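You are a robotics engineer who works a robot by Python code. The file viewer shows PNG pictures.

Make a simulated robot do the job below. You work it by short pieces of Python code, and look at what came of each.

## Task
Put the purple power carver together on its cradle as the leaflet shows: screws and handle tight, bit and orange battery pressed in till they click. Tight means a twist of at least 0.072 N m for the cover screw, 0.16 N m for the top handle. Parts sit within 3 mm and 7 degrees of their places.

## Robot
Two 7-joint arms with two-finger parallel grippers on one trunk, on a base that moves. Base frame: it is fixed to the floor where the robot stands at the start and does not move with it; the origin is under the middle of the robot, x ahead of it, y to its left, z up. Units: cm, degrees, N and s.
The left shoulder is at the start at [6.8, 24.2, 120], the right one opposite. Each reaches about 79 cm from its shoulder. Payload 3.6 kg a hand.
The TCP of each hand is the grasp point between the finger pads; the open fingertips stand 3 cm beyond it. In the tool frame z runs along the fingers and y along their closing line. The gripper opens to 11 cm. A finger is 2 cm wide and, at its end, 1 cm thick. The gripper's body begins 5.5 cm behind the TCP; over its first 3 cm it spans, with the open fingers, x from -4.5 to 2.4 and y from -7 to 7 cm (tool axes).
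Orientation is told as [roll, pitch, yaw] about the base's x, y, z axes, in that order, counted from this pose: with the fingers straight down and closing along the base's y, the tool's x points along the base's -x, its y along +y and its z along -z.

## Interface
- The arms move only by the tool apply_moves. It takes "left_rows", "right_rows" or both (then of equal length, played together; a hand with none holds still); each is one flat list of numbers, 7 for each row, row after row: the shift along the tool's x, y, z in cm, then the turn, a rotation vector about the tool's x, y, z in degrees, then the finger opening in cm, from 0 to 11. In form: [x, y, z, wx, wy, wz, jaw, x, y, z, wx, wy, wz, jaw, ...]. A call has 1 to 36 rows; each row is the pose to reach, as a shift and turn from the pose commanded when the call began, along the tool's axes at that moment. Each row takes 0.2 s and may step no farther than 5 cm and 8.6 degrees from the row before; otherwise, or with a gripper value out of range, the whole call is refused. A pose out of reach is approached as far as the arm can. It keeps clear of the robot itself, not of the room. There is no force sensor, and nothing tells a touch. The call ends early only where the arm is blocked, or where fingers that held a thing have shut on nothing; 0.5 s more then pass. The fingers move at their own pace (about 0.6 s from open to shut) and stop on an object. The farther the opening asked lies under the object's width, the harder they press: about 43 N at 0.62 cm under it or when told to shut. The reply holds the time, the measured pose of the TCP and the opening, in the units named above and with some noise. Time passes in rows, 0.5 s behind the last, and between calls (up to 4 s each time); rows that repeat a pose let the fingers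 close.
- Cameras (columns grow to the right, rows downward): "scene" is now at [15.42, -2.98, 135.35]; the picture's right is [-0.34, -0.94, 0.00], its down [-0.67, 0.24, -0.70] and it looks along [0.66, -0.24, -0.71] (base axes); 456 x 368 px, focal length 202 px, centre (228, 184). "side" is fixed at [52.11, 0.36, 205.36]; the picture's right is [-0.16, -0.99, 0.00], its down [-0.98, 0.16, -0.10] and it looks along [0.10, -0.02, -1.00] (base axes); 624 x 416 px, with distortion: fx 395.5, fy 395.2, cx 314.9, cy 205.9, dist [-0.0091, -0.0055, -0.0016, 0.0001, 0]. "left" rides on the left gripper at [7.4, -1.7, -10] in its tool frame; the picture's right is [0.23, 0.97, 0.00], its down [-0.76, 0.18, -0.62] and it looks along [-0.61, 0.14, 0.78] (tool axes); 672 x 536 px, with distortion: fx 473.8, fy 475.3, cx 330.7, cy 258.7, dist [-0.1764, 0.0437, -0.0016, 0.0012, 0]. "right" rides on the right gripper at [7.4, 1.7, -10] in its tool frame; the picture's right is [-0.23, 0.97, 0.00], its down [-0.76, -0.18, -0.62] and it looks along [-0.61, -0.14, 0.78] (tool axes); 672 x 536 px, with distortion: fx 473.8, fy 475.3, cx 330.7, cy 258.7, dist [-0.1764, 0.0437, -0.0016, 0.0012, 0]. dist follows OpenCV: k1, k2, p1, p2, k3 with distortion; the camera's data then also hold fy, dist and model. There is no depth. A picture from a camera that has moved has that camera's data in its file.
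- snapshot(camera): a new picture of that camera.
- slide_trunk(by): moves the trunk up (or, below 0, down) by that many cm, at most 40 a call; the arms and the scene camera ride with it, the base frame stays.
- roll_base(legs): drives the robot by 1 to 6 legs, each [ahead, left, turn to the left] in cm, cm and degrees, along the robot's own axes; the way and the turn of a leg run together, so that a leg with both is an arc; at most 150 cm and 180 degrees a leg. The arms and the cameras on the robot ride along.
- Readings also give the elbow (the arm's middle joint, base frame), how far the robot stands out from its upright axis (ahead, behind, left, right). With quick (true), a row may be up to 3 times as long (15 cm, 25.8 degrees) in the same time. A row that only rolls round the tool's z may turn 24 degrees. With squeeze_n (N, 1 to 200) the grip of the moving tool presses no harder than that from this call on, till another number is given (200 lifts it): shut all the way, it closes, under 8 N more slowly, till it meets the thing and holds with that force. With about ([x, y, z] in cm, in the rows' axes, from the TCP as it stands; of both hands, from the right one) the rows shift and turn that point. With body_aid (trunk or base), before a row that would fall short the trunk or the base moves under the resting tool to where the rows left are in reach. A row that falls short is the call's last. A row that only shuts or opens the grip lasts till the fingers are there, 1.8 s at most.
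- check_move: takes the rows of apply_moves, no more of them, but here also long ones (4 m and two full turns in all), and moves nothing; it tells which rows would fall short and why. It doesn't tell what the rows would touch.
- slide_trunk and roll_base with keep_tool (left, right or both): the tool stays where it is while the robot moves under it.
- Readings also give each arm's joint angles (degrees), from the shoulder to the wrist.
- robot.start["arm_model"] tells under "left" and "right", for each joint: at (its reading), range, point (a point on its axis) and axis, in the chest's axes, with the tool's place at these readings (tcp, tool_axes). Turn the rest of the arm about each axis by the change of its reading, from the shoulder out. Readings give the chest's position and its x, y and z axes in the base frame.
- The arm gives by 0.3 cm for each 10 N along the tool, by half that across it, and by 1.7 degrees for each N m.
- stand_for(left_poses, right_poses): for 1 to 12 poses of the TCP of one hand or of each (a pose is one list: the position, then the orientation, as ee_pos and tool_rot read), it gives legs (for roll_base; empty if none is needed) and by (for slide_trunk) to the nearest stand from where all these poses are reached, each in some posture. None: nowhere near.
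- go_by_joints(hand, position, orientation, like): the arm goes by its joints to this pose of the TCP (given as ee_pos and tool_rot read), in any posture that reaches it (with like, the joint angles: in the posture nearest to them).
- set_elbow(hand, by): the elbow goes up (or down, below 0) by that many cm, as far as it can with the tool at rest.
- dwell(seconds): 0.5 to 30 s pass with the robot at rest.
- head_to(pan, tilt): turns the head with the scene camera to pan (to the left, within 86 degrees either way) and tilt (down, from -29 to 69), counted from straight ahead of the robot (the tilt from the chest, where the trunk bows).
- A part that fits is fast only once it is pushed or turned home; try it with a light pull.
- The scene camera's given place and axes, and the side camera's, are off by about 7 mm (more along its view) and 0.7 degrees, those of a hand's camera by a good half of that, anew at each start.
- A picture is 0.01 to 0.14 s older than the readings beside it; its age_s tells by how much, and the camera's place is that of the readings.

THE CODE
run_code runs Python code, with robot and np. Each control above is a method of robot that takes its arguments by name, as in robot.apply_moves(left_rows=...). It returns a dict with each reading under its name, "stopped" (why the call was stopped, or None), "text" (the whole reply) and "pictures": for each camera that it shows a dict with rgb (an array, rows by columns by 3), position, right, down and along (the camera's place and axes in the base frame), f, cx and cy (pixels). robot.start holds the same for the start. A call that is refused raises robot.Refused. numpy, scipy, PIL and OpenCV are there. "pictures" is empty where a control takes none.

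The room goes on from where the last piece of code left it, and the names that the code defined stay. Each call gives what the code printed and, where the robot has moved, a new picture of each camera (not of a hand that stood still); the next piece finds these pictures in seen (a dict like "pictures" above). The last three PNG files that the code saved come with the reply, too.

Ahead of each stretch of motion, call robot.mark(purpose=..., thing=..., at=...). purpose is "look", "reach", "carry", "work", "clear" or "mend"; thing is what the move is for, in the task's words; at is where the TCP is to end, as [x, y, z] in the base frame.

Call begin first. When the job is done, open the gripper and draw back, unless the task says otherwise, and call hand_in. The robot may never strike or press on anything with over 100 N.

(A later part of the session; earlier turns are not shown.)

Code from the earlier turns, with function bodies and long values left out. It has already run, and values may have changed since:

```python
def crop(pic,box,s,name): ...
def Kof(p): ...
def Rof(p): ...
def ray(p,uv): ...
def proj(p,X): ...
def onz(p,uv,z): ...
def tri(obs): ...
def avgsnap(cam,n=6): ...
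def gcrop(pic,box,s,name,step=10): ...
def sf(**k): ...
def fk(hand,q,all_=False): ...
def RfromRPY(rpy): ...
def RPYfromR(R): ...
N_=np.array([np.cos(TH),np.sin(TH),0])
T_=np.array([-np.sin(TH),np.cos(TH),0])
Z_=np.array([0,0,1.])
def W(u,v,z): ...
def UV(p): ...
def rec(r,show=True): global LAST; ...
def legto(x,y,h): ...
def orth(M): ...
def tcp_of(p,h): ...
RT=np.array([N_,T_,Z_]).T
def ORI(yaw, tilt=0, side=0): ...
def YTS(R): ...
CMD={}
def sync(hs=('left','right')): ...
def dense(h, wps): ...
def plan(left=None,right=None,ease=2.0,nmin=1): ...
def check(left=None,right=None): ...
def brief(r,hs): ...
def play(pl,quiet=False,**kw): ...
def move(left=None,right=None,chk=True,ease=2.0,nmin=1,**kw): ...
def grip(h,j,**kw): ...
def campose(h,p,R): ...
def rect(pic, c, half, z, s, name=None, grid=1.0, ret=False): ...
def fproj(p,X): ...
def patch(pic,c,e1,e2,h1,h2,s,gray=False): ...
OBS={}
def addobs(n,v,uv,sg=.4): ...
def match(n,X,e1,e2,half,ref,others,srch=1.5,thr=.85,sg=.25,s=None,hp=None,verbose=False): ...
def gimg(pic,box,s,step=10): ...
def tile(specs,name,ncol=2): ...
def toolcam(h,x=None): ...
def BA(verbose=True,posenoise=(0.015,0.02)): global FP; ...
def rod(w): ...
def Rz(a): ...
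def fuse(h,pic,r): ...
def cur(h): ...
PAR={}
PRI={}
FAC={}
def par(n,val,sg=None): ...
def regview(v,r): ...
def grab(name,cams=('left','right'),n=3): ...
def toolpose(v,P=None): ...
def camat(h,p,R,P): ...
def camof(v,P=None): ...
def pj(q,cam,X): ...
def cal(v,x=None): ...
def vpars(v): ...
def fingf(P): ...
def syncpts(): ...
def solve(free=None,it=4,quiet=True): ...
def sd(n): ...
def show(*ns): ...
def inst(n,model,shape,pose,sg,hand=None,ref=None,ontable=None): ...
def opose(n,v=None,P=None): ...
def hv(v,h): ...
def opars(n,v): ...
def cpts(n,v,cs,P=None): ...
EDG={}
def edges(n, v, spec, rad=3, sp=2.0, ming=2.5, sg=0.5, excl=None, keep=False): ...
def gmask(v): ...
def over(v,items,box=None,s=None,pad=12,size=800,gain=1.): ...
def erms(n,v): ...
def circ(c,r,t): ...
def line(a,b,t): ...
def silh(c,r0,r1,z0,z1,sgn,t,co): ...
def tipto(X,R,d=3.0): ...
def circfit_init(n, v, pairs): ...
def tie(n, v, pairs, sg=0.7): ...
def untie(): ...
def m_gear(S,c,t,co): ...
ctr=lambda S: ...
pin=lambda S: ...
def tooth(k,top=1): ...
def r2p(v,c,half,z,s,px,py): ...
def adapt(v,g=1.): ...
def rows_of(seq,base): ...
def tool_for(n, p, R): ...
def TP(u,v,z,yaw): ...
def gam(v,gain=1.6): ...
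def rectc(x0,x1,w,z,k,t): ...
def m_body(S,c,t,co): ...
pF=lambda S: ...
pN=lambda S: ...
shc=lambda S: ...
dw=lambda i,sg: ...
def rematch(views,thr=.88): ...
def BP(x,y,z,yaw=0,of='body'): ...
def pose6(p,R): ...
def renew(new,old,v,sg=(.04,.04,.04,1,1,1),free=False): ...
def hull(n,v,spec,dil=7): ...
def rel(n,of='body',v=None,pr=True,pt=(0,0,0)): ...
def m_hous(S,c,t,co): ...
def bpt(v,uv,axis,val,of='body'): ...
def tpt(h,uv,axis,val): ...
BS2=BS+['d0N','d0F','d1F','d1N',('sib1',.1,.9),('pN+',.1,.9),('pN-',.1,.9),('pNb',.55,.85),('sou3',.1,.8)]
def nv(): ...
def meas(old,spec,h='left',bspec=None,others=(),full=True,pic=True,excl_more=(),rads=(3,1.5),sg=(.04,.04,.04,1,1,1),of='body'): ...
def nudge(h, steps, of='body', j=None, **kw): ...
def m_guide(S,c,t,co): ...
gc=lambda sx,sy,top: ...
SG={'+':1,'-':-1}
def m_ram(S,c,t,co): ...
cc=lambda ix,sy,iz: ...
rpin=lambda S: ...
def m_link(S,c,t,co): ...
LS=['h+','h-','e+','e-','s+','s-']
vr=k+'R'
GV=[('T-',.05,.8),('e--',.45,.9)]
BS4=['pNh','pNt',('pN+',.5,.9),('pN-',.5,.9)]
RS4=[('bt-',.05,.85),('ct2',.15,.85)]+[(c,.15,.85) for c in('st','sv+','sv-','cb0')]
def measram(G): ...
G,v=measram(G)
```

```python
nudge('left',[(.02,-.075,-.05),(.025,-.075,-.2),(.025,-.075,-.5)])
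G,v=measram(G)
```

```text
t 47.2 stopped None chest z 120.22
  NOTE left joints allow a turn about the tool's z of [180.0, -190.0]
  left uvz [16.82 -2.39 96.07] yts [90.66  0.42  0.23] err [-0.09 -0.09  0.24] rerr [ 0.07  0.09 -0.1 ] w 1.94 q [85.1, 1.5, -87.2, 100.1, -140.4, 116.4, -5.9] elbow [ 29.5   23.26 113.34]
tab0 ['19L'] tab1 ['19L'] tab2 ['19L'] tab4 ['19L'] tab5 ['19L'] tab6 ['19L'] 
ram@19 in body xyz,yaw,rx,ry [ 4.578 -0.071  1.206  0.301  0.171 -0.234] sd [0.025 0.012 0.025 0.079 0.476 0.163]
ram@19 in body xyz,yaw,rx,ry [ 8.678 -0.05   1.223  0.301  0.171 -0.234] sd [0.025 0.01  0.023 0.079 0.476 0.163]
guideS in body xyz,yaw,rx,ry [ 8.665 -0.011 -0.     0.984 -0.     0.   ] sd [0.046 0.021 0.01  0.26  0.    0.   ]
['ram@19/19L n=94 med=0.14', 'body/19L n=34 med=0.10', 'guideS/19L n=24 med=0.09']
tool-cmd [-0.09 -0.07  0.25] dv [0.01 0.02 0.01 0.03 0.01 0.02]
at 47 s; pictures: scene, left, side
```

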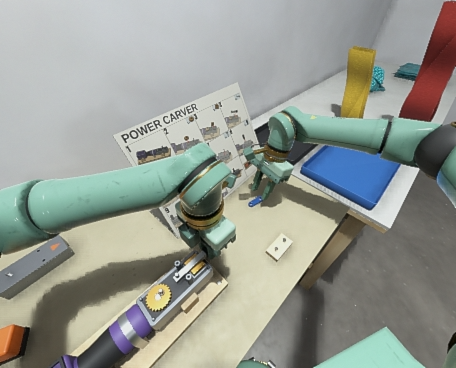

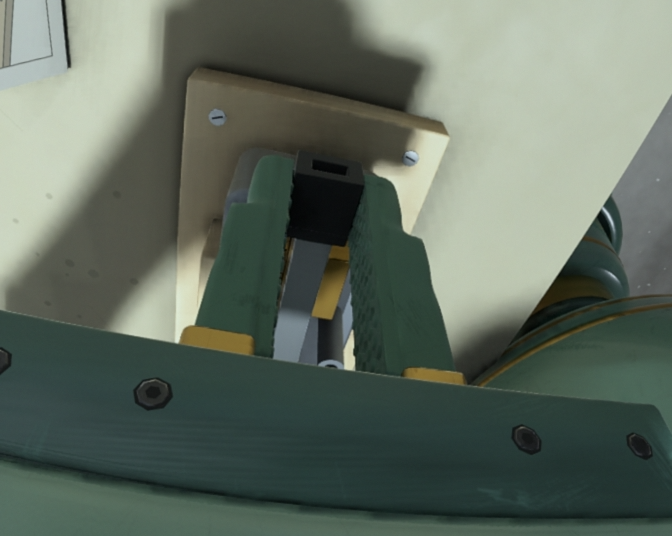

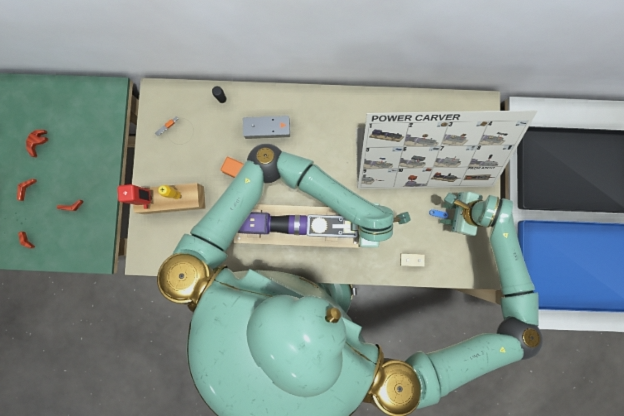

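```python
nudge('left',[(.0,.02,-.25),(.005,.025,-.6),(.005,.025,-.82)])
G,v=measram(G)
```

```text
t 48.1 stopped None chest z 120.22
  NOTE left joints allow a turn about the tool's z of [180.0, -190.0]
  left uvz [16.94 -2.48 95.18] yts [90.72  0.38  0.3 ] err [ 0.01 -0.17  0.17] rerr [ 0.03  0.15 -0.05] w 1.94 q [84.3, 1.5, -87.8, 99.4, -140.8, 115.4, -5.9] elbow [ 29.66  23.46 112.91]
tab1 ['20L'] tab2 ['20L'] tab4 ['20L'] tab6 ['20L'] 
ram@20 in body xyz,yaw,rx,ry [ 4.685  0.012  0.333  0.291  0.729 -0.323] sd [0.024 0.012 0.025 0.079 0.464 0.154]
ram@20 in body xyz,yaw,rx,ry [ 8.785  0.033  0.356  0.291  0.729 -0.323] sd [0.024 0.01  0.023 0.079 0.464 0.154]
guideS in body xyz,yaw,rx,ry [ 8.649 -0.013 -0.     0.965 -0.     0.   ] sd [0.045 0.021 0.01  0.231 0.    0.   ]
['ram@20/20L n=110 med=0.13', 'body/20L n=6 med=0.74', 'guideS/20L n=23 med=0.18']
tool-cmd [-0.02 -0.18  0.23] dv [-0.03 -0.    0.07 -0.01 -0.05 -0.03]
at 48 s; pictures: scene, left, side
```

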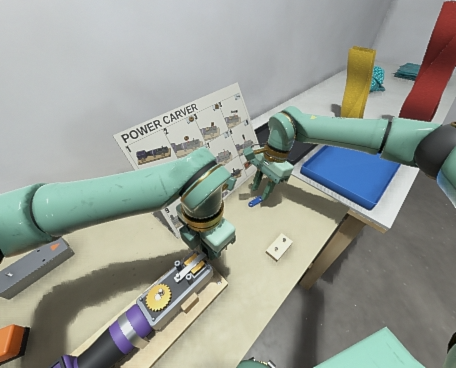

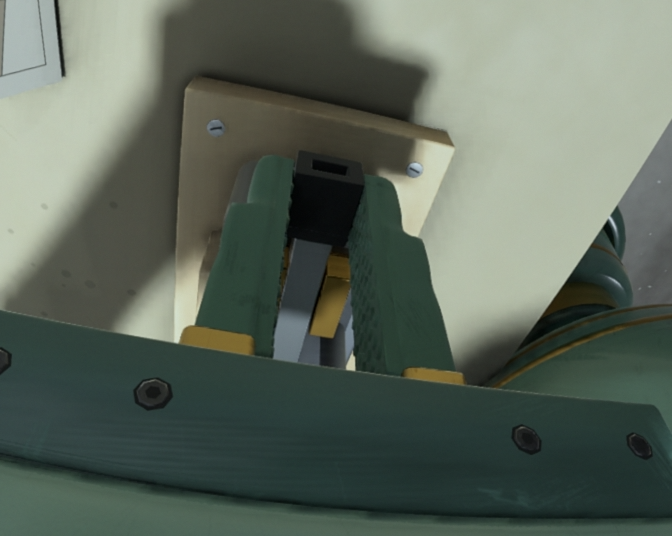

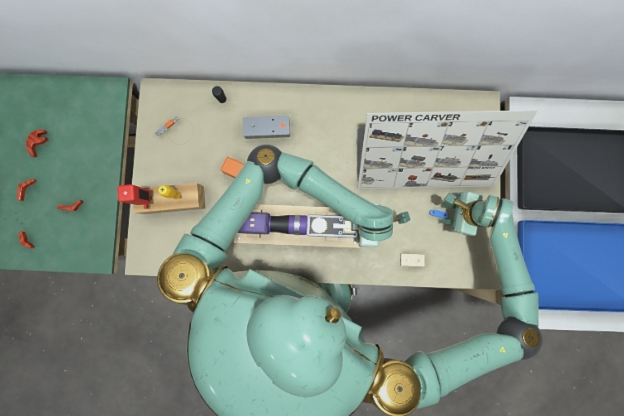

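```python
FAC.pop(('e','body',v));BS4=[('pN-',.2,.5)]
nudge('left',[(-.08,-.015,-.03)])
G,v=measram(G)
```

```text
t 48.6 stopped None chest z 120.22
  NOTE left joints allow a turn about the tool's z of [180.0, -190.0]
  left uvz [16.91 -2.42 95.3 ] yts [90.67  0.42  0.2 ] err [-0.01 -0.19  0.32] rerr [ 0.07  0.06 -0.09] w 1.94 q [84.3, 1.6, -87.8, 99.8, -140.9, 115.5, -5.7] elbow [ 29.57  23.41 113.13]
tab0 ['21L'] tab1 ['21L'] tab2 ['21L'] tab4 ['21L'] tab6 ['21L'] 
ram@21 in body xyz,yaw,rx,ry [ 4.604 -0.043  0.4    0.35   1.022 -0.147] sd [0.024 0.013 0.025 0.087 0.459 0.152]
ram@21 in body xyz,yaw,rx,ry [ 8.704 -0.018  0.411  0.35   1.022 -0.147] sd [0.023 0.01  0.023 0.087 0.459 0.152]
guideS in body xyz,yaw,rx,ry [ 8.647 -0.014 -0.     0.912 -0.     0.   ] sd [0.044 0.021 0.01  0.195 0.    0.   ]
['ram@21/21L n=109 med=0.13', 'body/21L n=8 med=0.14', 'guideS/21L n=27 med=0.10']
tool-cmd [-0.07 -0.18  0.3 ] dv [-0.06  0.02 -0.02 -0.01  0.01  0.02]
at 49 s; pictures: scene, side
```

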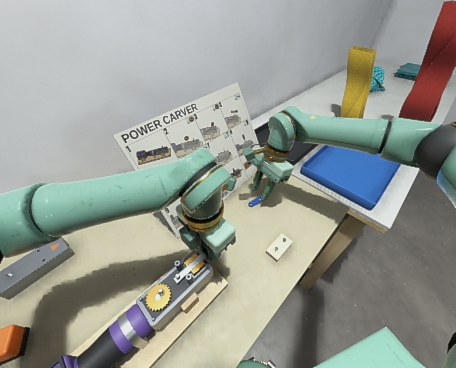

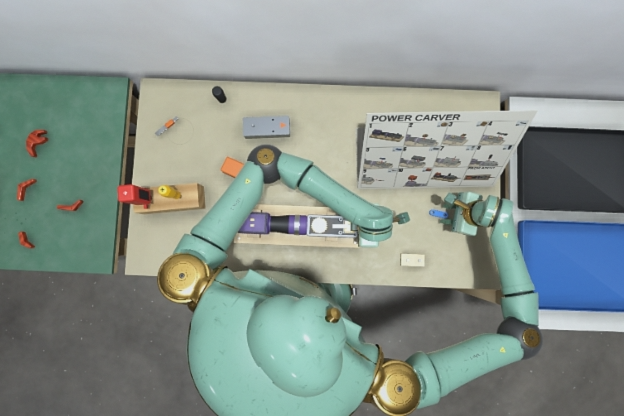

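```python
RAM=G
def m_cover(S,c,t,co):
    x0,x1,w,h,hr,tx0,tx1,tw,sx,sr,sh=S
    if c[0]=='h': return circ((6.0,SG[c[1]]*1.85,h),hr,t)
    if c[0]=='t': return rectc(x0,x1,w,h,int(c[1]),t)
    if c[0]=='b': return rectc(x0,x1,w,0,int(c[1]),t)
    if c=='a0': return line((tx0,-tw,h),(tx0,tw,h),t)
    if c[0]=='a': return line((tx0,SG[c[1]]*tw,h),(tx1,0,h),t)
    if c=='stud': return circ((sx,0,sh),sr,t)
    if c=='studb': return circ((sx,0,h),sr,t)
    return silh((sx,0),sr,sr,h,sh,SG[c[-1]],t,co)
par('s_cover',[-3.35,11.2,3.,3.3,.28,8.1,10,.9,0,.4,4.3],[.3,.3,.3,.3,.1,.5,.5,.3,.5,.1,.5])
inst('cover0',m_cover,'s_cover',[46.2,31.5,84.02,276],[1,1,.3,10,1e-4,1e-4],ontable=0)
ch=lambda sg:(lambda S:(6,sg*1.85,S[3]))
tie('cover0','1L',[(ch(-1),(454.7,216.8)),(ch(1),(458.6,242.4)),(lambda S:(S[6],0,S[3]),(420,238.5)),(lambda S:(S[5],S[7],S[3]),(438.3,241.5))])
tie('cover0','15L',[(ch(-1),(624,311.5)),(ch(1),(579.3,368)),(lambda S:(S[6],0,S[3]),(518,331.5)),(lambda S:(S[5],S[7],S[3]),(548.5,351.5))])
solve(['o_cover0','s_cover'],it=6);show('o_cover0','s_cover')
CS=['h+','h-']+[(c,.15,.85) for c in('a0','a+','a-')]
for rad in(3,1.5):
    edges('cover0','15L',CS+[('t1',.1,.9),('b3',.1,.9)],rad=rad);edges('cover0','1L',CS+[('t1',.1,.9),('t0',.2,.8),('t2',.2,.8),('b3',.1,.9)],rad=rad*.7);edges('cover0','2L',['h+',('t1',.1,.9),('t2',.15,.8)],rad=rad*1.5);untie();solve(['o_cover0','s_cover'])
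show('o_cover0','s_cover')
o=PAR['o_cover0'];Rc_=ORI(o[3]-180,0);pc_=tipto(BP(3.9,0,1.0,of='cover0')[0],Rc_)
adapt('17R');o=PAR['o_link0'];Rl=ORI(o[3]-360,-15);pl_=tipto(BP(-.2,0,.32,of='link0')[0],Rl)
robot.mark(purpose='clear',thing='ram',at=list(CMD['left'][0]+4*Z_))
grip('left',3.2,quiet=True)
robot.mark(purpose='reach',thing='blue link',at=list(pl_))
p0=CMD['left'][0]
move(left=[dict(p=p0+2*Z_,v=1.8,b=0),dict(p=p0+7*Z_+1*T_,b=4),dict(p=W(33,18,103),R=Rc_,j=8,b=8),dict(p=pc_+12*Z_,b=6),dict(p=pc_+4.5*Z_,v=3.5)],right=[dict(p=pl_,R=Rl,j=3)])
grip('right',0,squeeze_n=20)
k=nv();grab(k);v=k+'R';G='link@'+k
inst(G,m_link,'s_link',o,[.2,.2,.03,2,.2,.2],hand='right',ref=v,ontable=0)
tile([over(k+'L',[('cover0',CS+['t0','t1','t2','t3','stud','studb'])],size=900),over(v,[(G,LS)],size=900)],'a.png')
```

```text
o_cover0 [ 46.274  31.441  84.019 274.653   0.      0.   ] sd [0.075 0.053 0.01  0.476 0.    0.   ]
s_cover [-3.35  11.2    3.     3.382  0.28   8.194 10.2    0.981  0.     0.4    4.3  ] sd [0.3   0.3   0.3   0.048 0.1   0.045 0.042 0.045 0.5   0.1   0.5  ]
o_cover0 [ 46.278  31.478  83.999 274.872   0.      0.   ] sd [0.005 0.008 0.009 0.031 0.    0.   ]
s_cover [-3.216 11.054  2.897  3.352  0.281  8.295 10.174  0.873  0.     0.4    4.3  ] sd [0.009 0.018 0.003 0.009 0.005 0.011 0.037 0.018 0.5   0.1   0.5  ]
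check 16 rows: every row is in reach
t 53.0 stopped None chest z 120.43
  NOTE left joints allow a turn about the tool's z of [120.0, -240.0]
  NOTE right joints allow a turn about the tool's z of [290.0, -70.0]
  left uvz [46.49 27.59 92.96] yts [94.86  0.01 -0.02] err [-0.12 -0.    0.46] rerr [ 0.01 -0.02 -0.01] w 7.9 q [84.3, 55.3, -86.1, 93.3, -128.9, 100.3, -53.4] elbow [ 30.73  51.58 115.72]
  right uvz [ 22.37 -26.8   87.24] yts [-99.92 -15.08  -0.  ] err [ 0.17 -0.04  0.01] rerr [ 0.08 -0.01 -0.21] w 2.9 q [79.4, 48.6, -89.0, 83.8, -110.4, 84.3, -96.7] elbow [ -6.69 -34.73 113.06]
t 54.3 stopped None chest z 120.43
  NOTE right joints allow a turn about the tool's z of [290.0, -70.0]
  right uvz [ 22.4  -26.82  87.26] yts [-99.82 -14.91   0.25] err [ 0.2  -0.06  0.03] rerr [-0.13 -0.22 -0.16] w 1.69 q [79.4, 48.6, -89.0, 83.9, -110.5, 84.1, -96.5] elbow [ -6.69 -34.73 113.06]
at 54 s; pictures: scene, right, left, side, a.png
```

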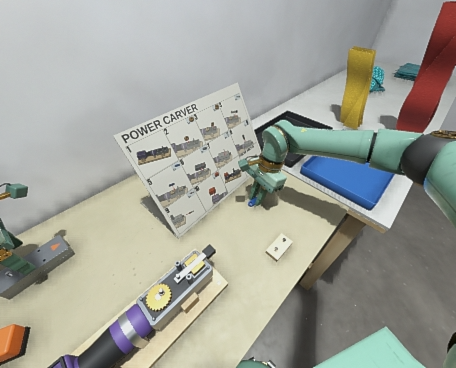

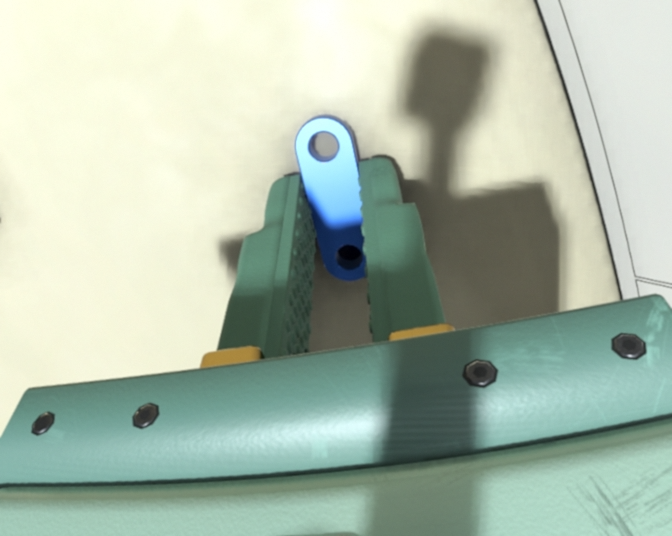

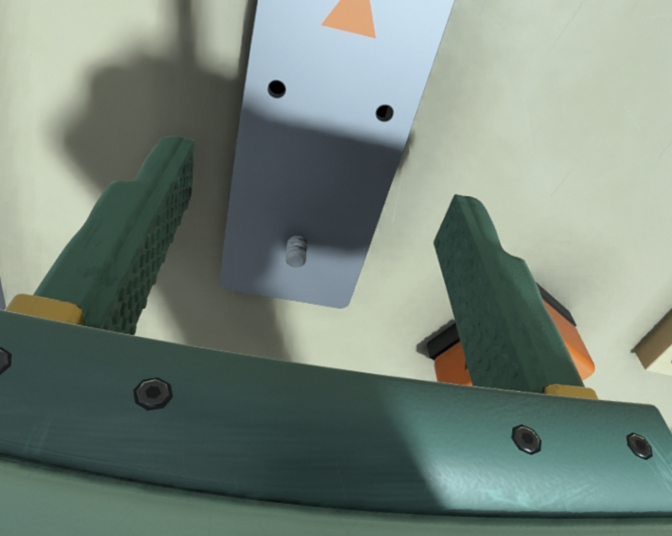

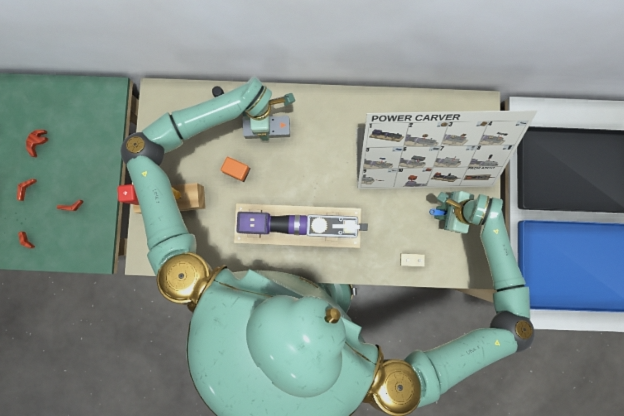

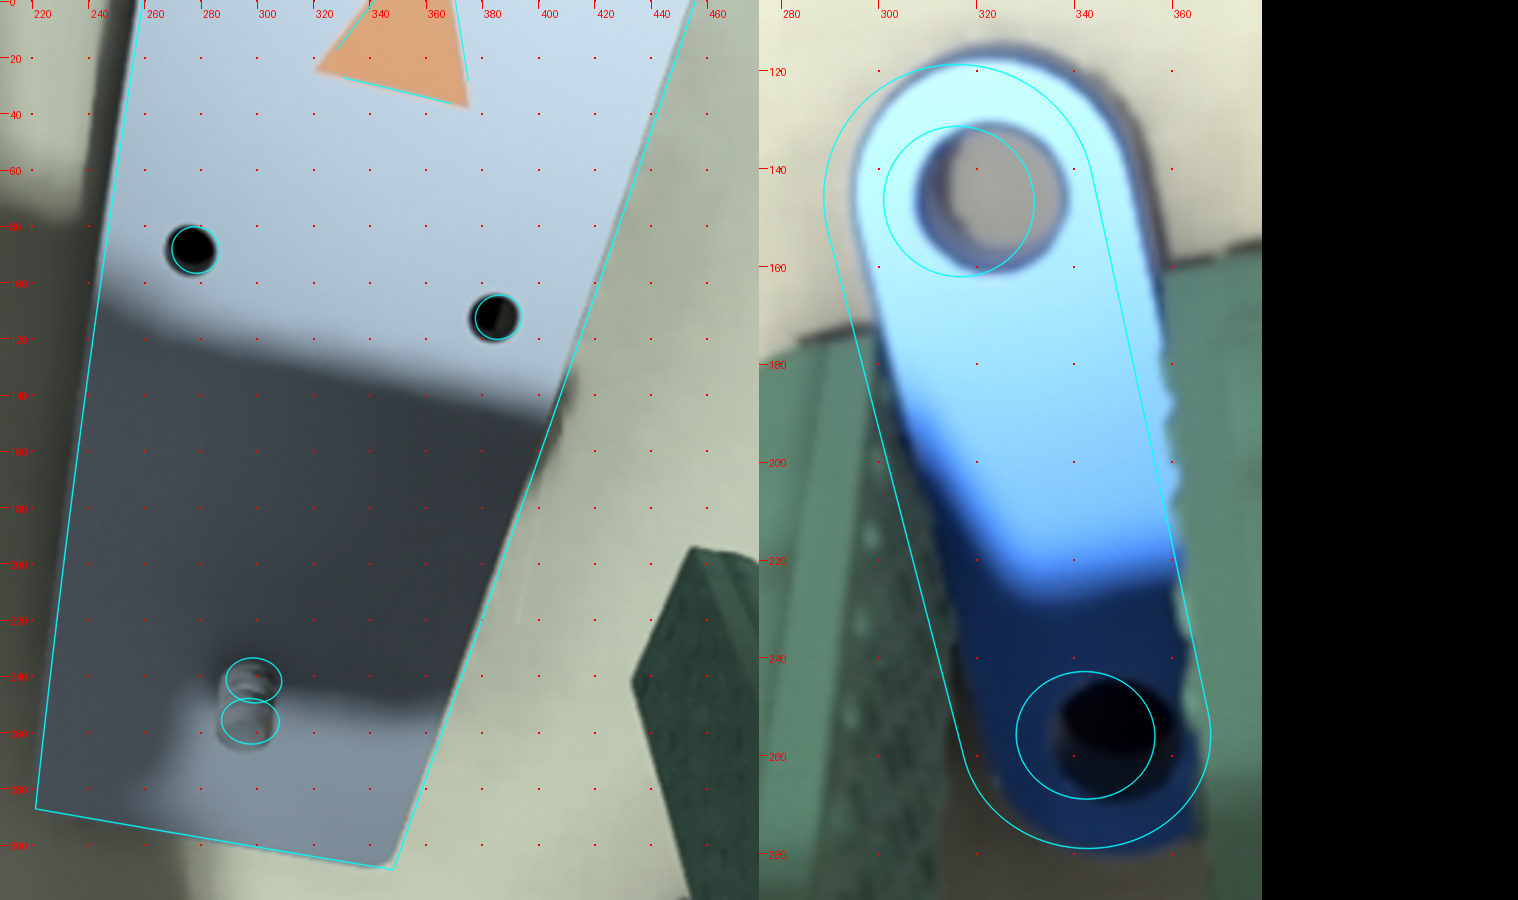

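```python
PAR['o_'+G][0]+=.2
LS2=[('h-',0,1,1),('h+',0,1,1),('e-',0,1,-1),('e+',.2,.8)]
for rad in(3,1.5):
    edges(G,v,LS2+[('k-',.6,.9)],rad=rad);solve(['o_'+G])
CS2=CS+[('t1',.1,.9),('t2',.15,.85),('t3',.1,.9)]
for rad in(3,1.5):
    edges('cover0',k+'L',CS2,rad=rad);solve(['o_cover0','s_cover','dv_'+k+'L','dv_15L','dv_2L'])
COVV=k+'L'
solve(it=3);show('o_'+G,'s_link','o_cover0','s_cover');print(erms(G,v),erms('cover0',COVV))
adapt(v,.6)
ph,Rh=tool_for(G,*BP(8,0,6.3));print(UV(ph),YTS(Rh))
robot.mark(purpose='carry',thing='blue link',at=list(tool_for(G,*BP(2.72,0,1.5))[0]))
p0=CMD['right'][0]
move(right=[dict(p=p0+14*Z_+3*T_-2*N_,v=3.5,b=7),dict(p=ph,R=Rh)])
k=nv();grab(k,('right',));v=k+'R';renew('link@'+k,G,v,(.03,.03,.03,.5,.5,.3));G='link@'+k
renew('gearS','gear@10','10L',(.05,.05,.03,3,.2,.2),free=True);renew('ramS',RAM,'21L',(.05,.05,.05,1,.3,.3),free=True)
GS2=['top',('hole',.2,.8),'pin','bosst']
tile([over(v,[('body',BS2),('gearS',GS2),('ramS',['pin','be','bt+','bt-']),(G,LS2)],size=1100,gain=1.5,box=(200,0,450,300))],'a.png')
```

```text
o_link@22 [ 22.52  -26.251  84.018 260.529  -0.11    0.003] sd [0.041 0.042 0.014 0.12  0.18  0.187]
s_link [1.875 0.857 0.474 0.781] sd [0.005 0.003 0.002 0.025]
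o_cover0 [ 46.297  31.487  84.01  274.792   0.      0.   ] sd [0.018 0.017 0.015 0.042 0.    0.   ]
s_cover [-3.193 11.064  2.89   3.385  0.293  8.31  10.197  0.88   0.     0.4    4.3  ] sd [0.012 0.02  0.003 0.011 0.002 0.005 0.03  0.009 0.5   0.1   0.5  ]
link@22/22R n=156 med=0.21 cover0/22L n=413 med=0.21
[ 16.8    1.59 101.01] [-90.05 -15.02   0.23]
check 12 rows: every row is in reach
t 57.3 stopped None chest z 120.39
  NOTE right joints allow a turn about the tool's z of [250.0, -130.0]
  right uvz [ 16.87   1.53 100.99] yts [-90.09 -14.72   0.08] err [ 0.07 -0.06 -0.02] rerr [-0.3   0.14  0.  ] w 1.69 q [92.2, 28.2, -85.7, 122.2, -117.1, 96.1, -50.0] elbow [  4.06 -29.11 117.46]
at 57 s; pictures: scene, right, side, a.png
```

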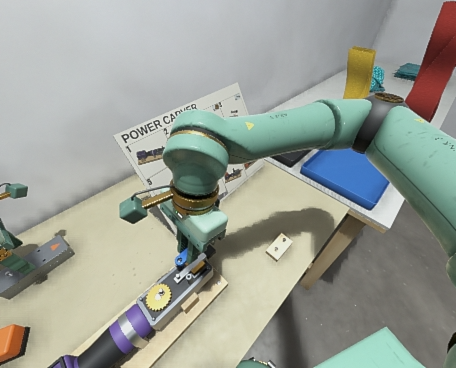

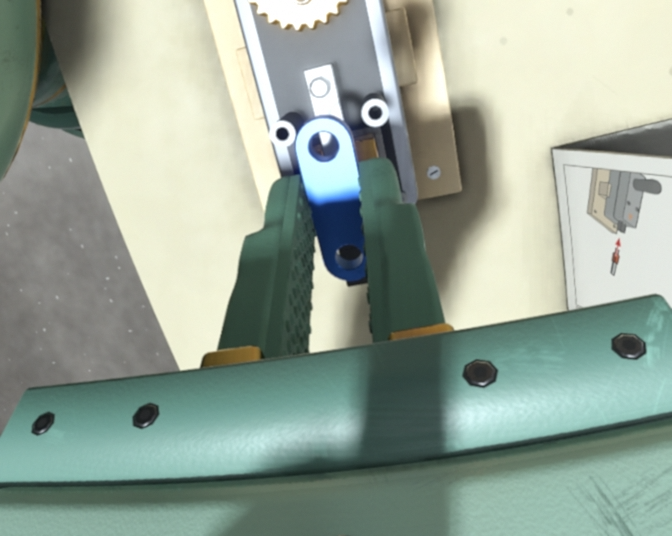

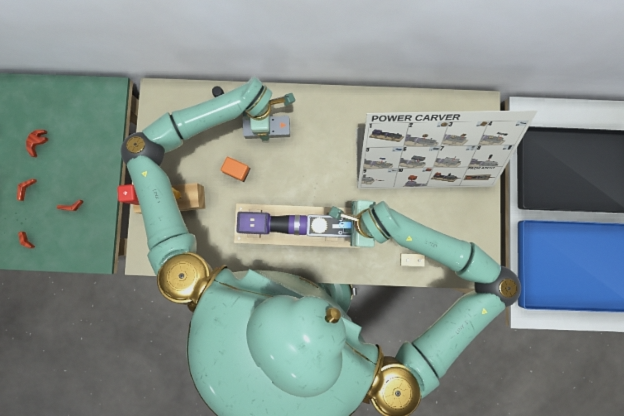

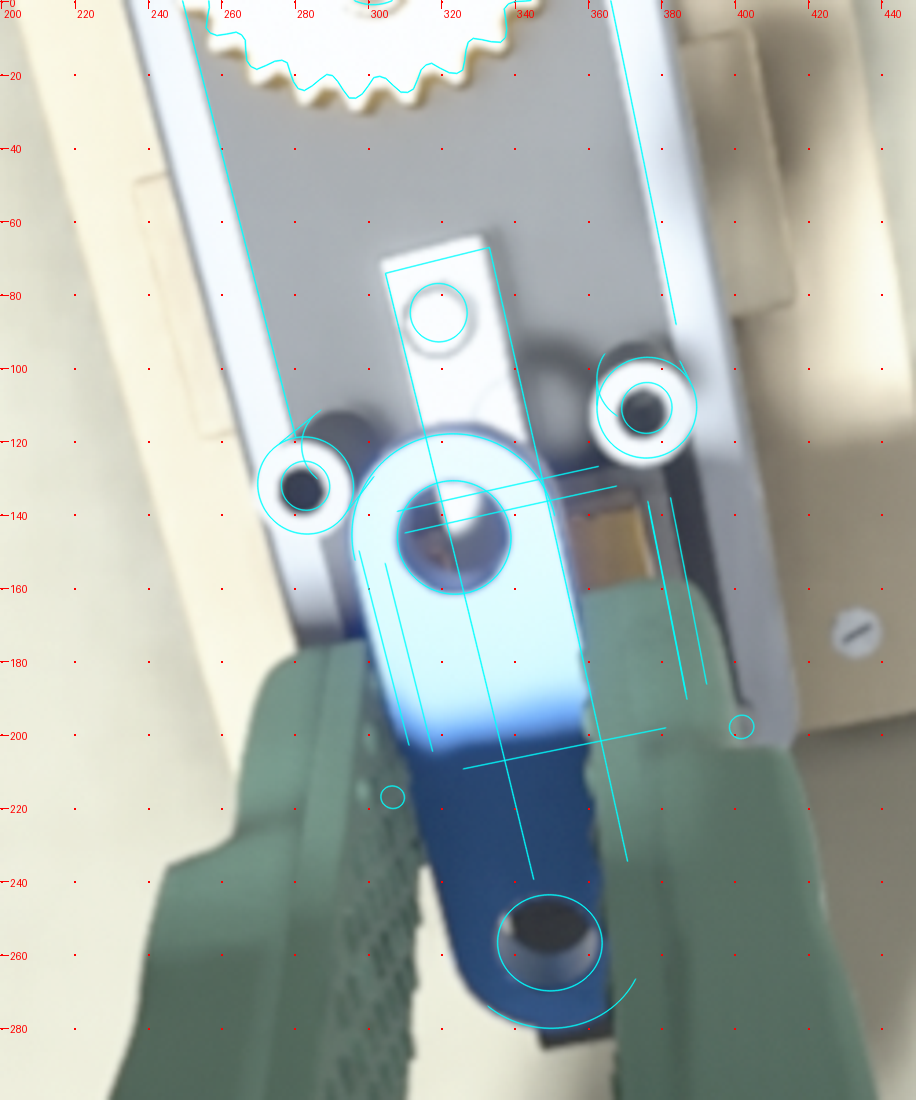

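```python
addobs('cs1',v,(433.3,172),.3);rematch([v])
BS5=['pFt','pFh','pNt','pNh',('inl1',.45,.93),('inl3',.07,.55)]
PAR['s_ram'][0]=-.65;PRI['s_ram'][1][9]=.1
RP=[('pin',0,1,-1),('be',.15,.85),('bt+',.03,.28),('bt-',.03,.28)]
for rad in(3,2,1.3):
    edges('body',v,BS5,rad=rad,excl=hull(G,v,LS2));solve(['dv_'+v])
    edges(G,v,LS2,rad=rad);edges('gearS',v,[('top',-.25,.25,-1)],rad=rad);edges('ramS',v,RP,rad=rad);solve(['dv_'+v,'o_'+G,'o_gearS','o_ramS','s_ram'])
solve(it=3);rel('gearS');a=rel('gearS',pt=(.85,0,2.67));b=rel('ramS',pt=(0,0,2.14));rel(G);print(np.linalg.norm((a-b)[:2]));show('s_ram','s_link','cal_right','dv_'+v)
tile([over(v,['body','gearS','ramS',G],size=1100,box=(220,0,420,200))],'a.png')
```

```text
leafb0 ['23R'] leafb1 ['23R'] tab6 ['23R'] 
gearS in body xyz,yaw,rx,ry [ 0.013  0.    -0.112  0.984 -0.139  0.29 ] sd [0.015 0.009 0.03  0.195 0.198 0.199]
gearS in body xyz,yaw,rx,ry [ 0.877  0.021  2.554  0.984 -0.139  0.29 ] sd [0.015 0.008 0.031 0.195 0.198 0.199]
ramS in body xyz,yaw,rx,ry [ 4.642 -0.078  2.439  0.052  0.989 -0.056] sd [0.014 0.007 0.048 0.334 0.24  0.292]
link@23 in body xyz,yaw,rx,ry [ 8.045  0.108  6.294 -0.013 -0.102 -0.683] sd [0.017 0.008 0.026 0.13  0.292 0.32 ]
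3.76692790060249
s_ram [-0.763  0.587  1.155  6.832  9.125  0.989 -0.048  1.324  0.39   0.307  2.165  0.551  0.294  1.001] sd [0.01  0.002 0.015 0.014 0.014 0.002 0.017 0.014 0.008 0.004 0.022 0.003 0.041 0.016]
s_link [1.886 0.86  0.474 0.784] sd [0.005 0.002 0.002 0.024]
cal_right [-0.078 -0.061 -0.555 -0.074 -0.321 -0.152] sd [0.014 0.019 0.024 0.044 0.037 0.036]
dv_23R [0.055 0.03  0.012 0.054 0.004 0.003] sd [0.013 0.014 0.021 0.043 0.041 0.037]
at 57 s; pictures: a.png
```

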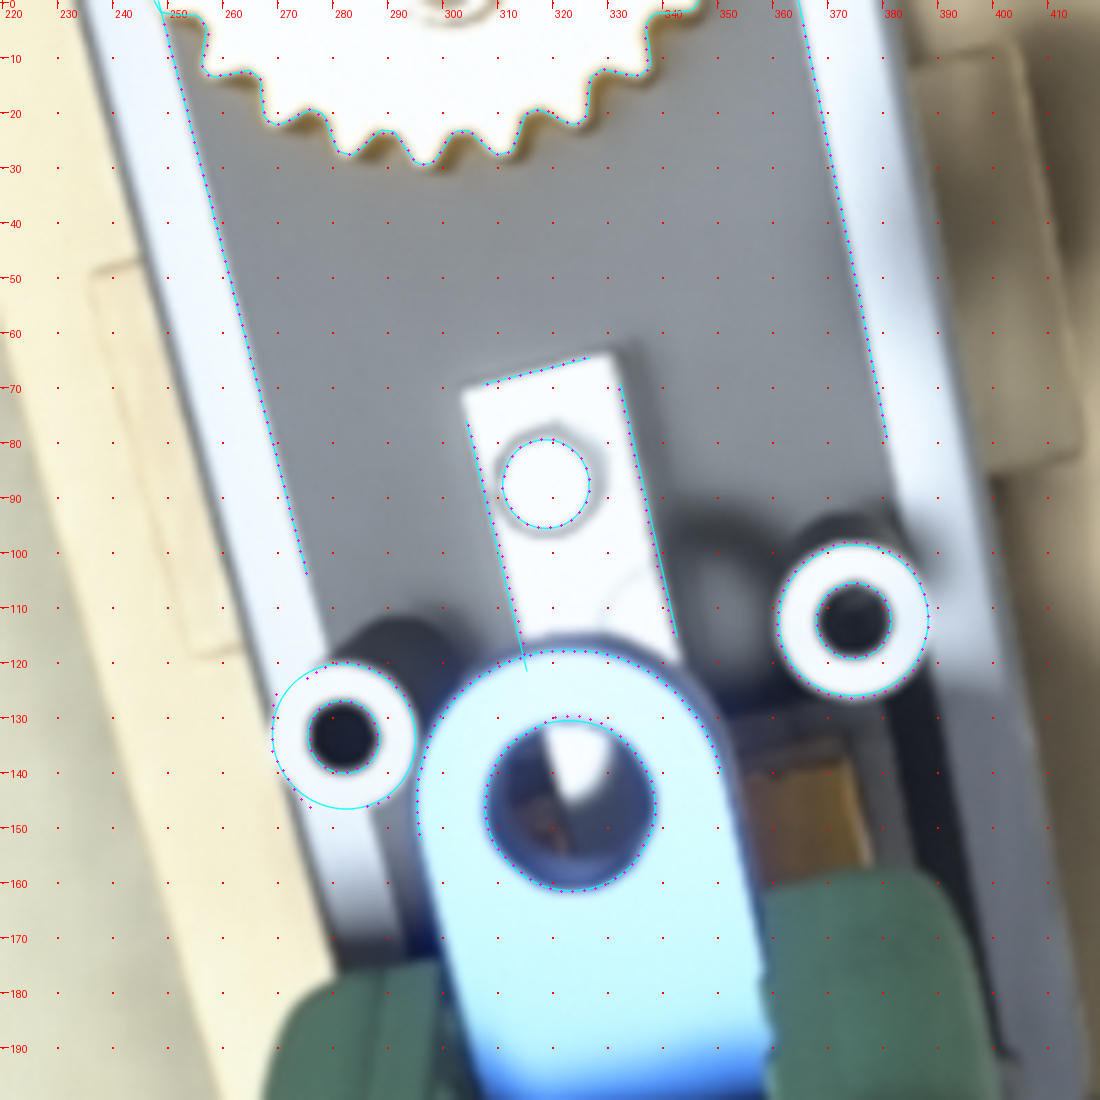

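```python
adapt(v)
ph,Rh=tool_for(G,*BP(2.755,-.025,2.98,-1.3))
move(right=[dict(p=ph+1.8*Z_,R=Rh,v=2.5,b=1.5),dict(p=ph,v=1.0)])
def measlink(G,pic=True):
    k=nv();grab(k,('right',));v=k+'R';renew('link@'+k,G,v,(.03,.03,.03,.5,1.5,.3));G='link@'+k;rematch([v])
    for rad in(3,2,1.3):
        ex=hull(G,v,LS2);edges('body',v,BS5+['d0F','d0N',('inl2',.12,.88)],rad=rad,excl=ex|hull('gearS',v,['top']));edges('gearS',v,[('top',0,1,-1)],rad=rad,excl=ex);edges(G,v,LS2,rad=rad);solve(['dv_'+v,'o_'+G])
    solve(it=2);rel('gearS',pt=(.85,0,2.67));rel(G);print([erms(n_,v) for n_ in(G,'body','gearS')],'tool-cmd',RT.T@(toolpose(v)[0]-CMD['right'][0]),'dv',PAR['dv_'+v])
    if pic: tile([over(v,['body','gearS',G,('ramS',['pin']),('gearS',['pin']),(G,['k+','k-'])],size=1100,box=(200,30,470,330),gain=1.3)],'a.png')
    return G,v
G,v=measlink(G)
```

```text
check 6 rows: every row is in reach
t 58.7 stopped None chest z 120.39
  NOTE right joints allow a turn about the tool's z of [240.0, -140.0]
  right uvz [16.73  6.85 97.79] yts [-91.37 -15.57  -0.09] err [-0.01  0.03  0.11] rerr [0.12 0.25 0.05] w 1.69 q [87.9, 19.4, -88.6, 120.5, -123.2, 93.1, -40.5] elbow [  6.86 -25.5  114.97]
tab4 ['24R'] tab5 ['24R'] tab6 ['24R'] 
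gearS in body xyz,yaw,rx,ry [ 0.896  0.015  2.546  1.123 -0.058  0.278] sd [0.014 0.006 0.021 0.068 0.19  0.193]
link@24 in body xyz,yaw,rx,ry [ 2.67  -0.063  3.064 -1.696 -0.267  0.433] sd [0.016 0.007 0.025 0.112 0.291 0.386]
['link@24/24R n=142 med=0.23', 'body/24R n=170 med=0.08', 'gearS/24R n=123 med=0.29'] tool-cmd [-0.01  0.08  0.08] dv [ 0.01  0.05 -0.03  0.    0.03  0.  ]
at 59 s; pictures: scene, right, side, a.png
```

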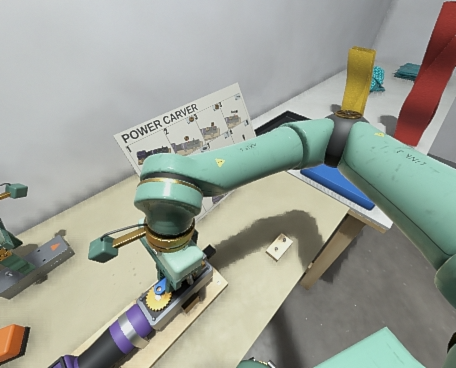

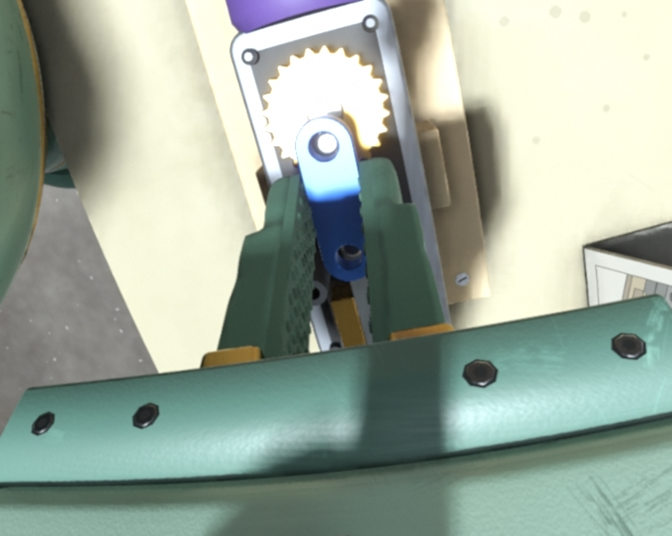

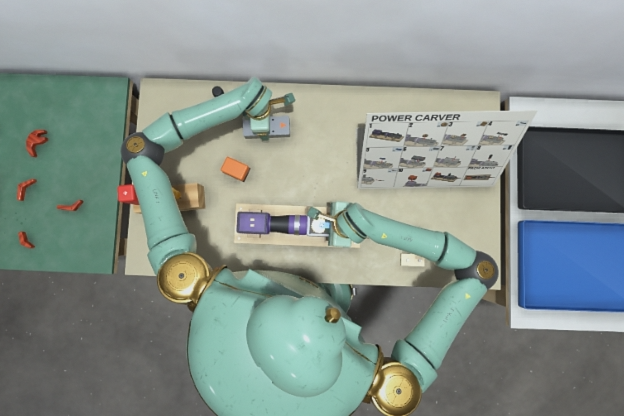

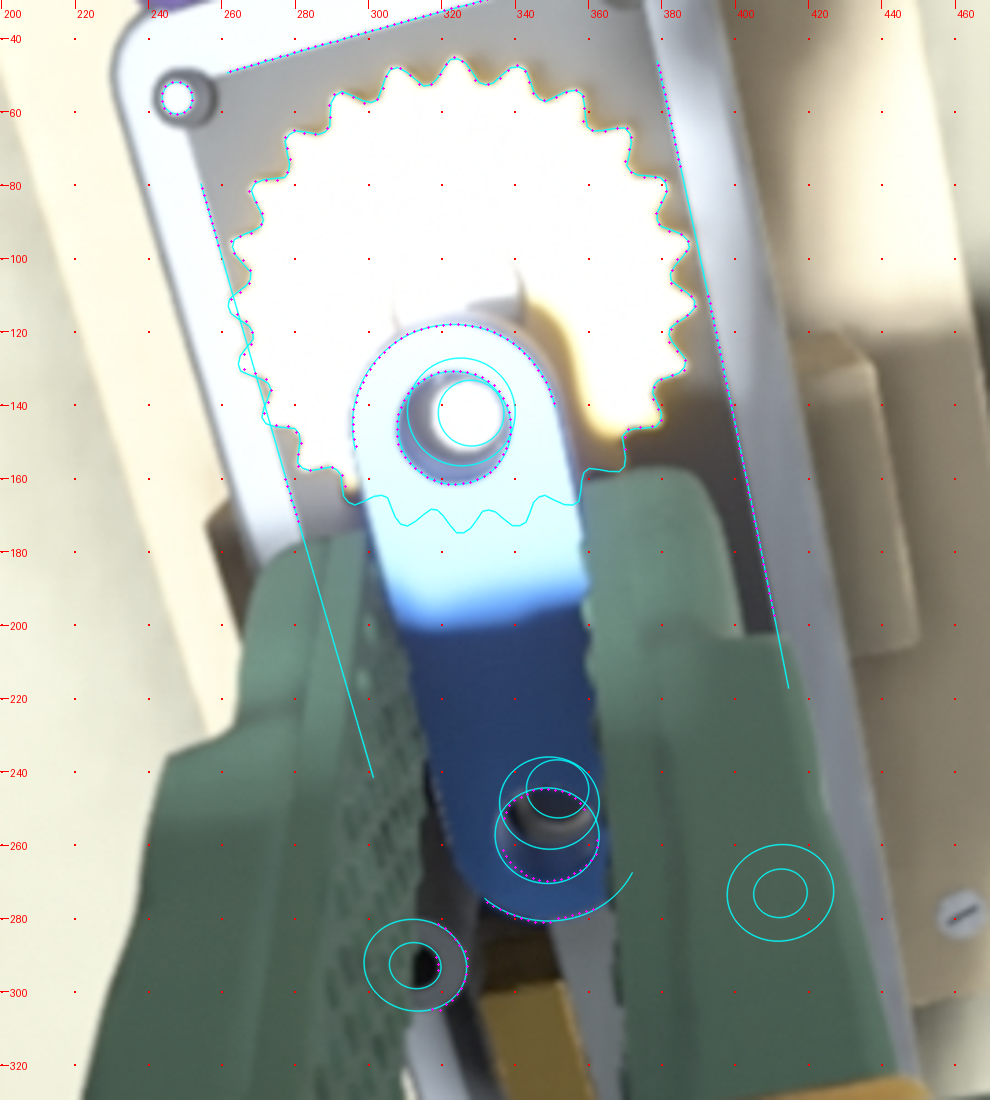

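```python
nudge('right',[(.075,.03,-.15),(.075,.03,-.45),(.075,.03,-.85)])
G,v=measlink(G,False)
```

```text
t 59.6 stopped None chest z 120.39
  NOTE right joints allow a turn about the tool's z of [240.0, -140.0]
  right uvz [16.75  6.77 96.83] yts [-91.3  -15.55  -0.12] err [-0.02  0.02 -0.01] rerr [0.1  0.28 0.13] w 1.69 q [87.0, 19.6, -89.5, 120.1, -124.1, 92.2, -40.7] elbow [  6.97 -25.55 114.47]
tab4 ['25R'] tab6 ['25R'] 
gearS in body xyz,yaw,rx,ry [0.9   0.01  2.521 1.131 0.064 0.29 ] sd [0.013 0.006 0.019 0.05  0.182 0.186]
link@25 in body xyz,yaw,rx,ry [ 2.797 -0.026  2.093 -1.625 -0.341  0.466] sd [0.016 0.007 0.025 0.107 0.291 0.376]
['link@25/25R n=146 med=0.24', 'body/25R n=176 med=0.07', 'gearS/25R n=129 med=0.33'] tool-cmd [0.   0.03 0.  ] dv [ 0.02  0.01  0.01 -0.02  0.01 -0.04]
at 60 s; pictures: scene, right, side
```

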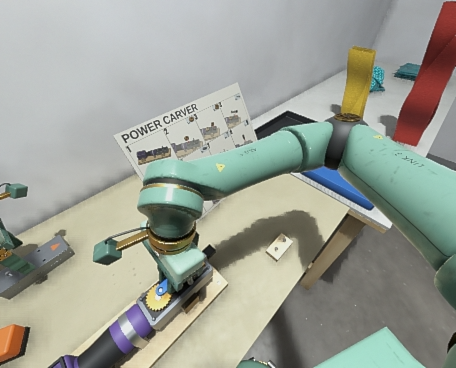

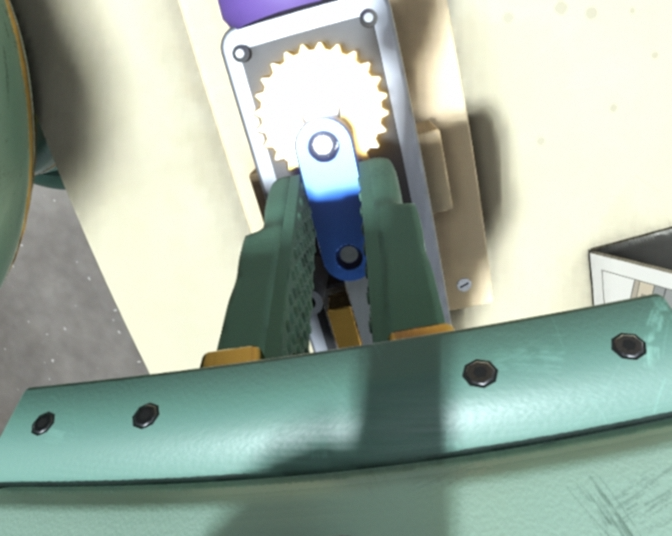

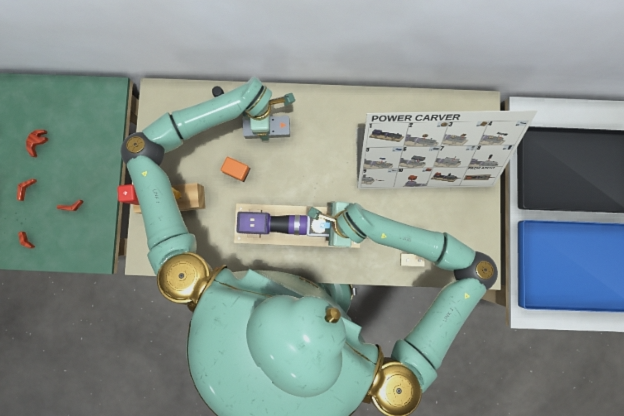

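```python
nudge('right',[(-.02,0,-.25),(-.03,0,-.5)],quiet=True)
robot.mark(purpose='clear',thing='blue link',at=list(CMD['right'][0]+4*Z_))
grip('right',2.7,quiet=True)
p0=CMD['right'][0]
move(right=[dict(p=p0+3.5*Z_,v=1.8)],chk=False)
k=nv();grab(k,('right',));v=k+'R';LINKV=v
inst('linkS',m_link,'s_link',pose6(*BP(2.77,-.03,1.52,-1.5)),[.1,.1,.5,2,1,1])
for rad in(3,2,1.3):
    ex=hull('linkS',v,LS2);edges('body',v,BS5+['d0F','d0N',('inl2',.12,.88)],rad=rad,excl=ex|hull('gearS',v,['top']));edges('linkS',v,LS2,rad=rad);solve(['dv_'+v,'o_linkS'])
rel('linkS')
tile([over(v,['body','linkS',('ramS',['pin']),('gearS',['pin'])],size=800,box=(220,20,450,300),gain=1.3),('1R',(180,25,270,110),9)],'a.png')
for a,b in[((242.3,155.8),(233.3,62.5)),((208.3,157.8),(206.8,85.5))]: print(*[UV(x) if i==0 else x for i,x in enumerate(tri([(cal('0R'),a),(cal('1R'),b)]))])
print(UV(tri([(cal('0R'),(192,138)),(cal('1R'),(184,77.5))])[0]))
```

```text
t 62.4 stopped None chest z 120.39
  NOTE right joints allow a turn about the tool's z of [240.0, -140.0]
  right uvz [16.8   6.77 99.73] yts [-91.29 -15.55  -0.02] err [ 0.03 -0.01 -0.11] rerr [0.09 0.18 0.11] w 2.71 q [90.1, 19.4, -86.9, 120.7, -120.9, 94.5, -40.9] elbow [  7.19 -25.49 116.45]
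linkS in body xyz,yaw,rx,ry [ 2.746 -0.068  1.577 -1.379 -0.71  -0.33 ] sd [0.014 0.014 0.043 0.117 0.891 0.608]
[  8.07 -16.77  86.12] [0.05, 0.05]
[  8.04 -20.33  86.24] [0.01, 0.01]
[  6.1  -21.91  85.33]
at 62 s; pictures: scene, right, side, a.png
```

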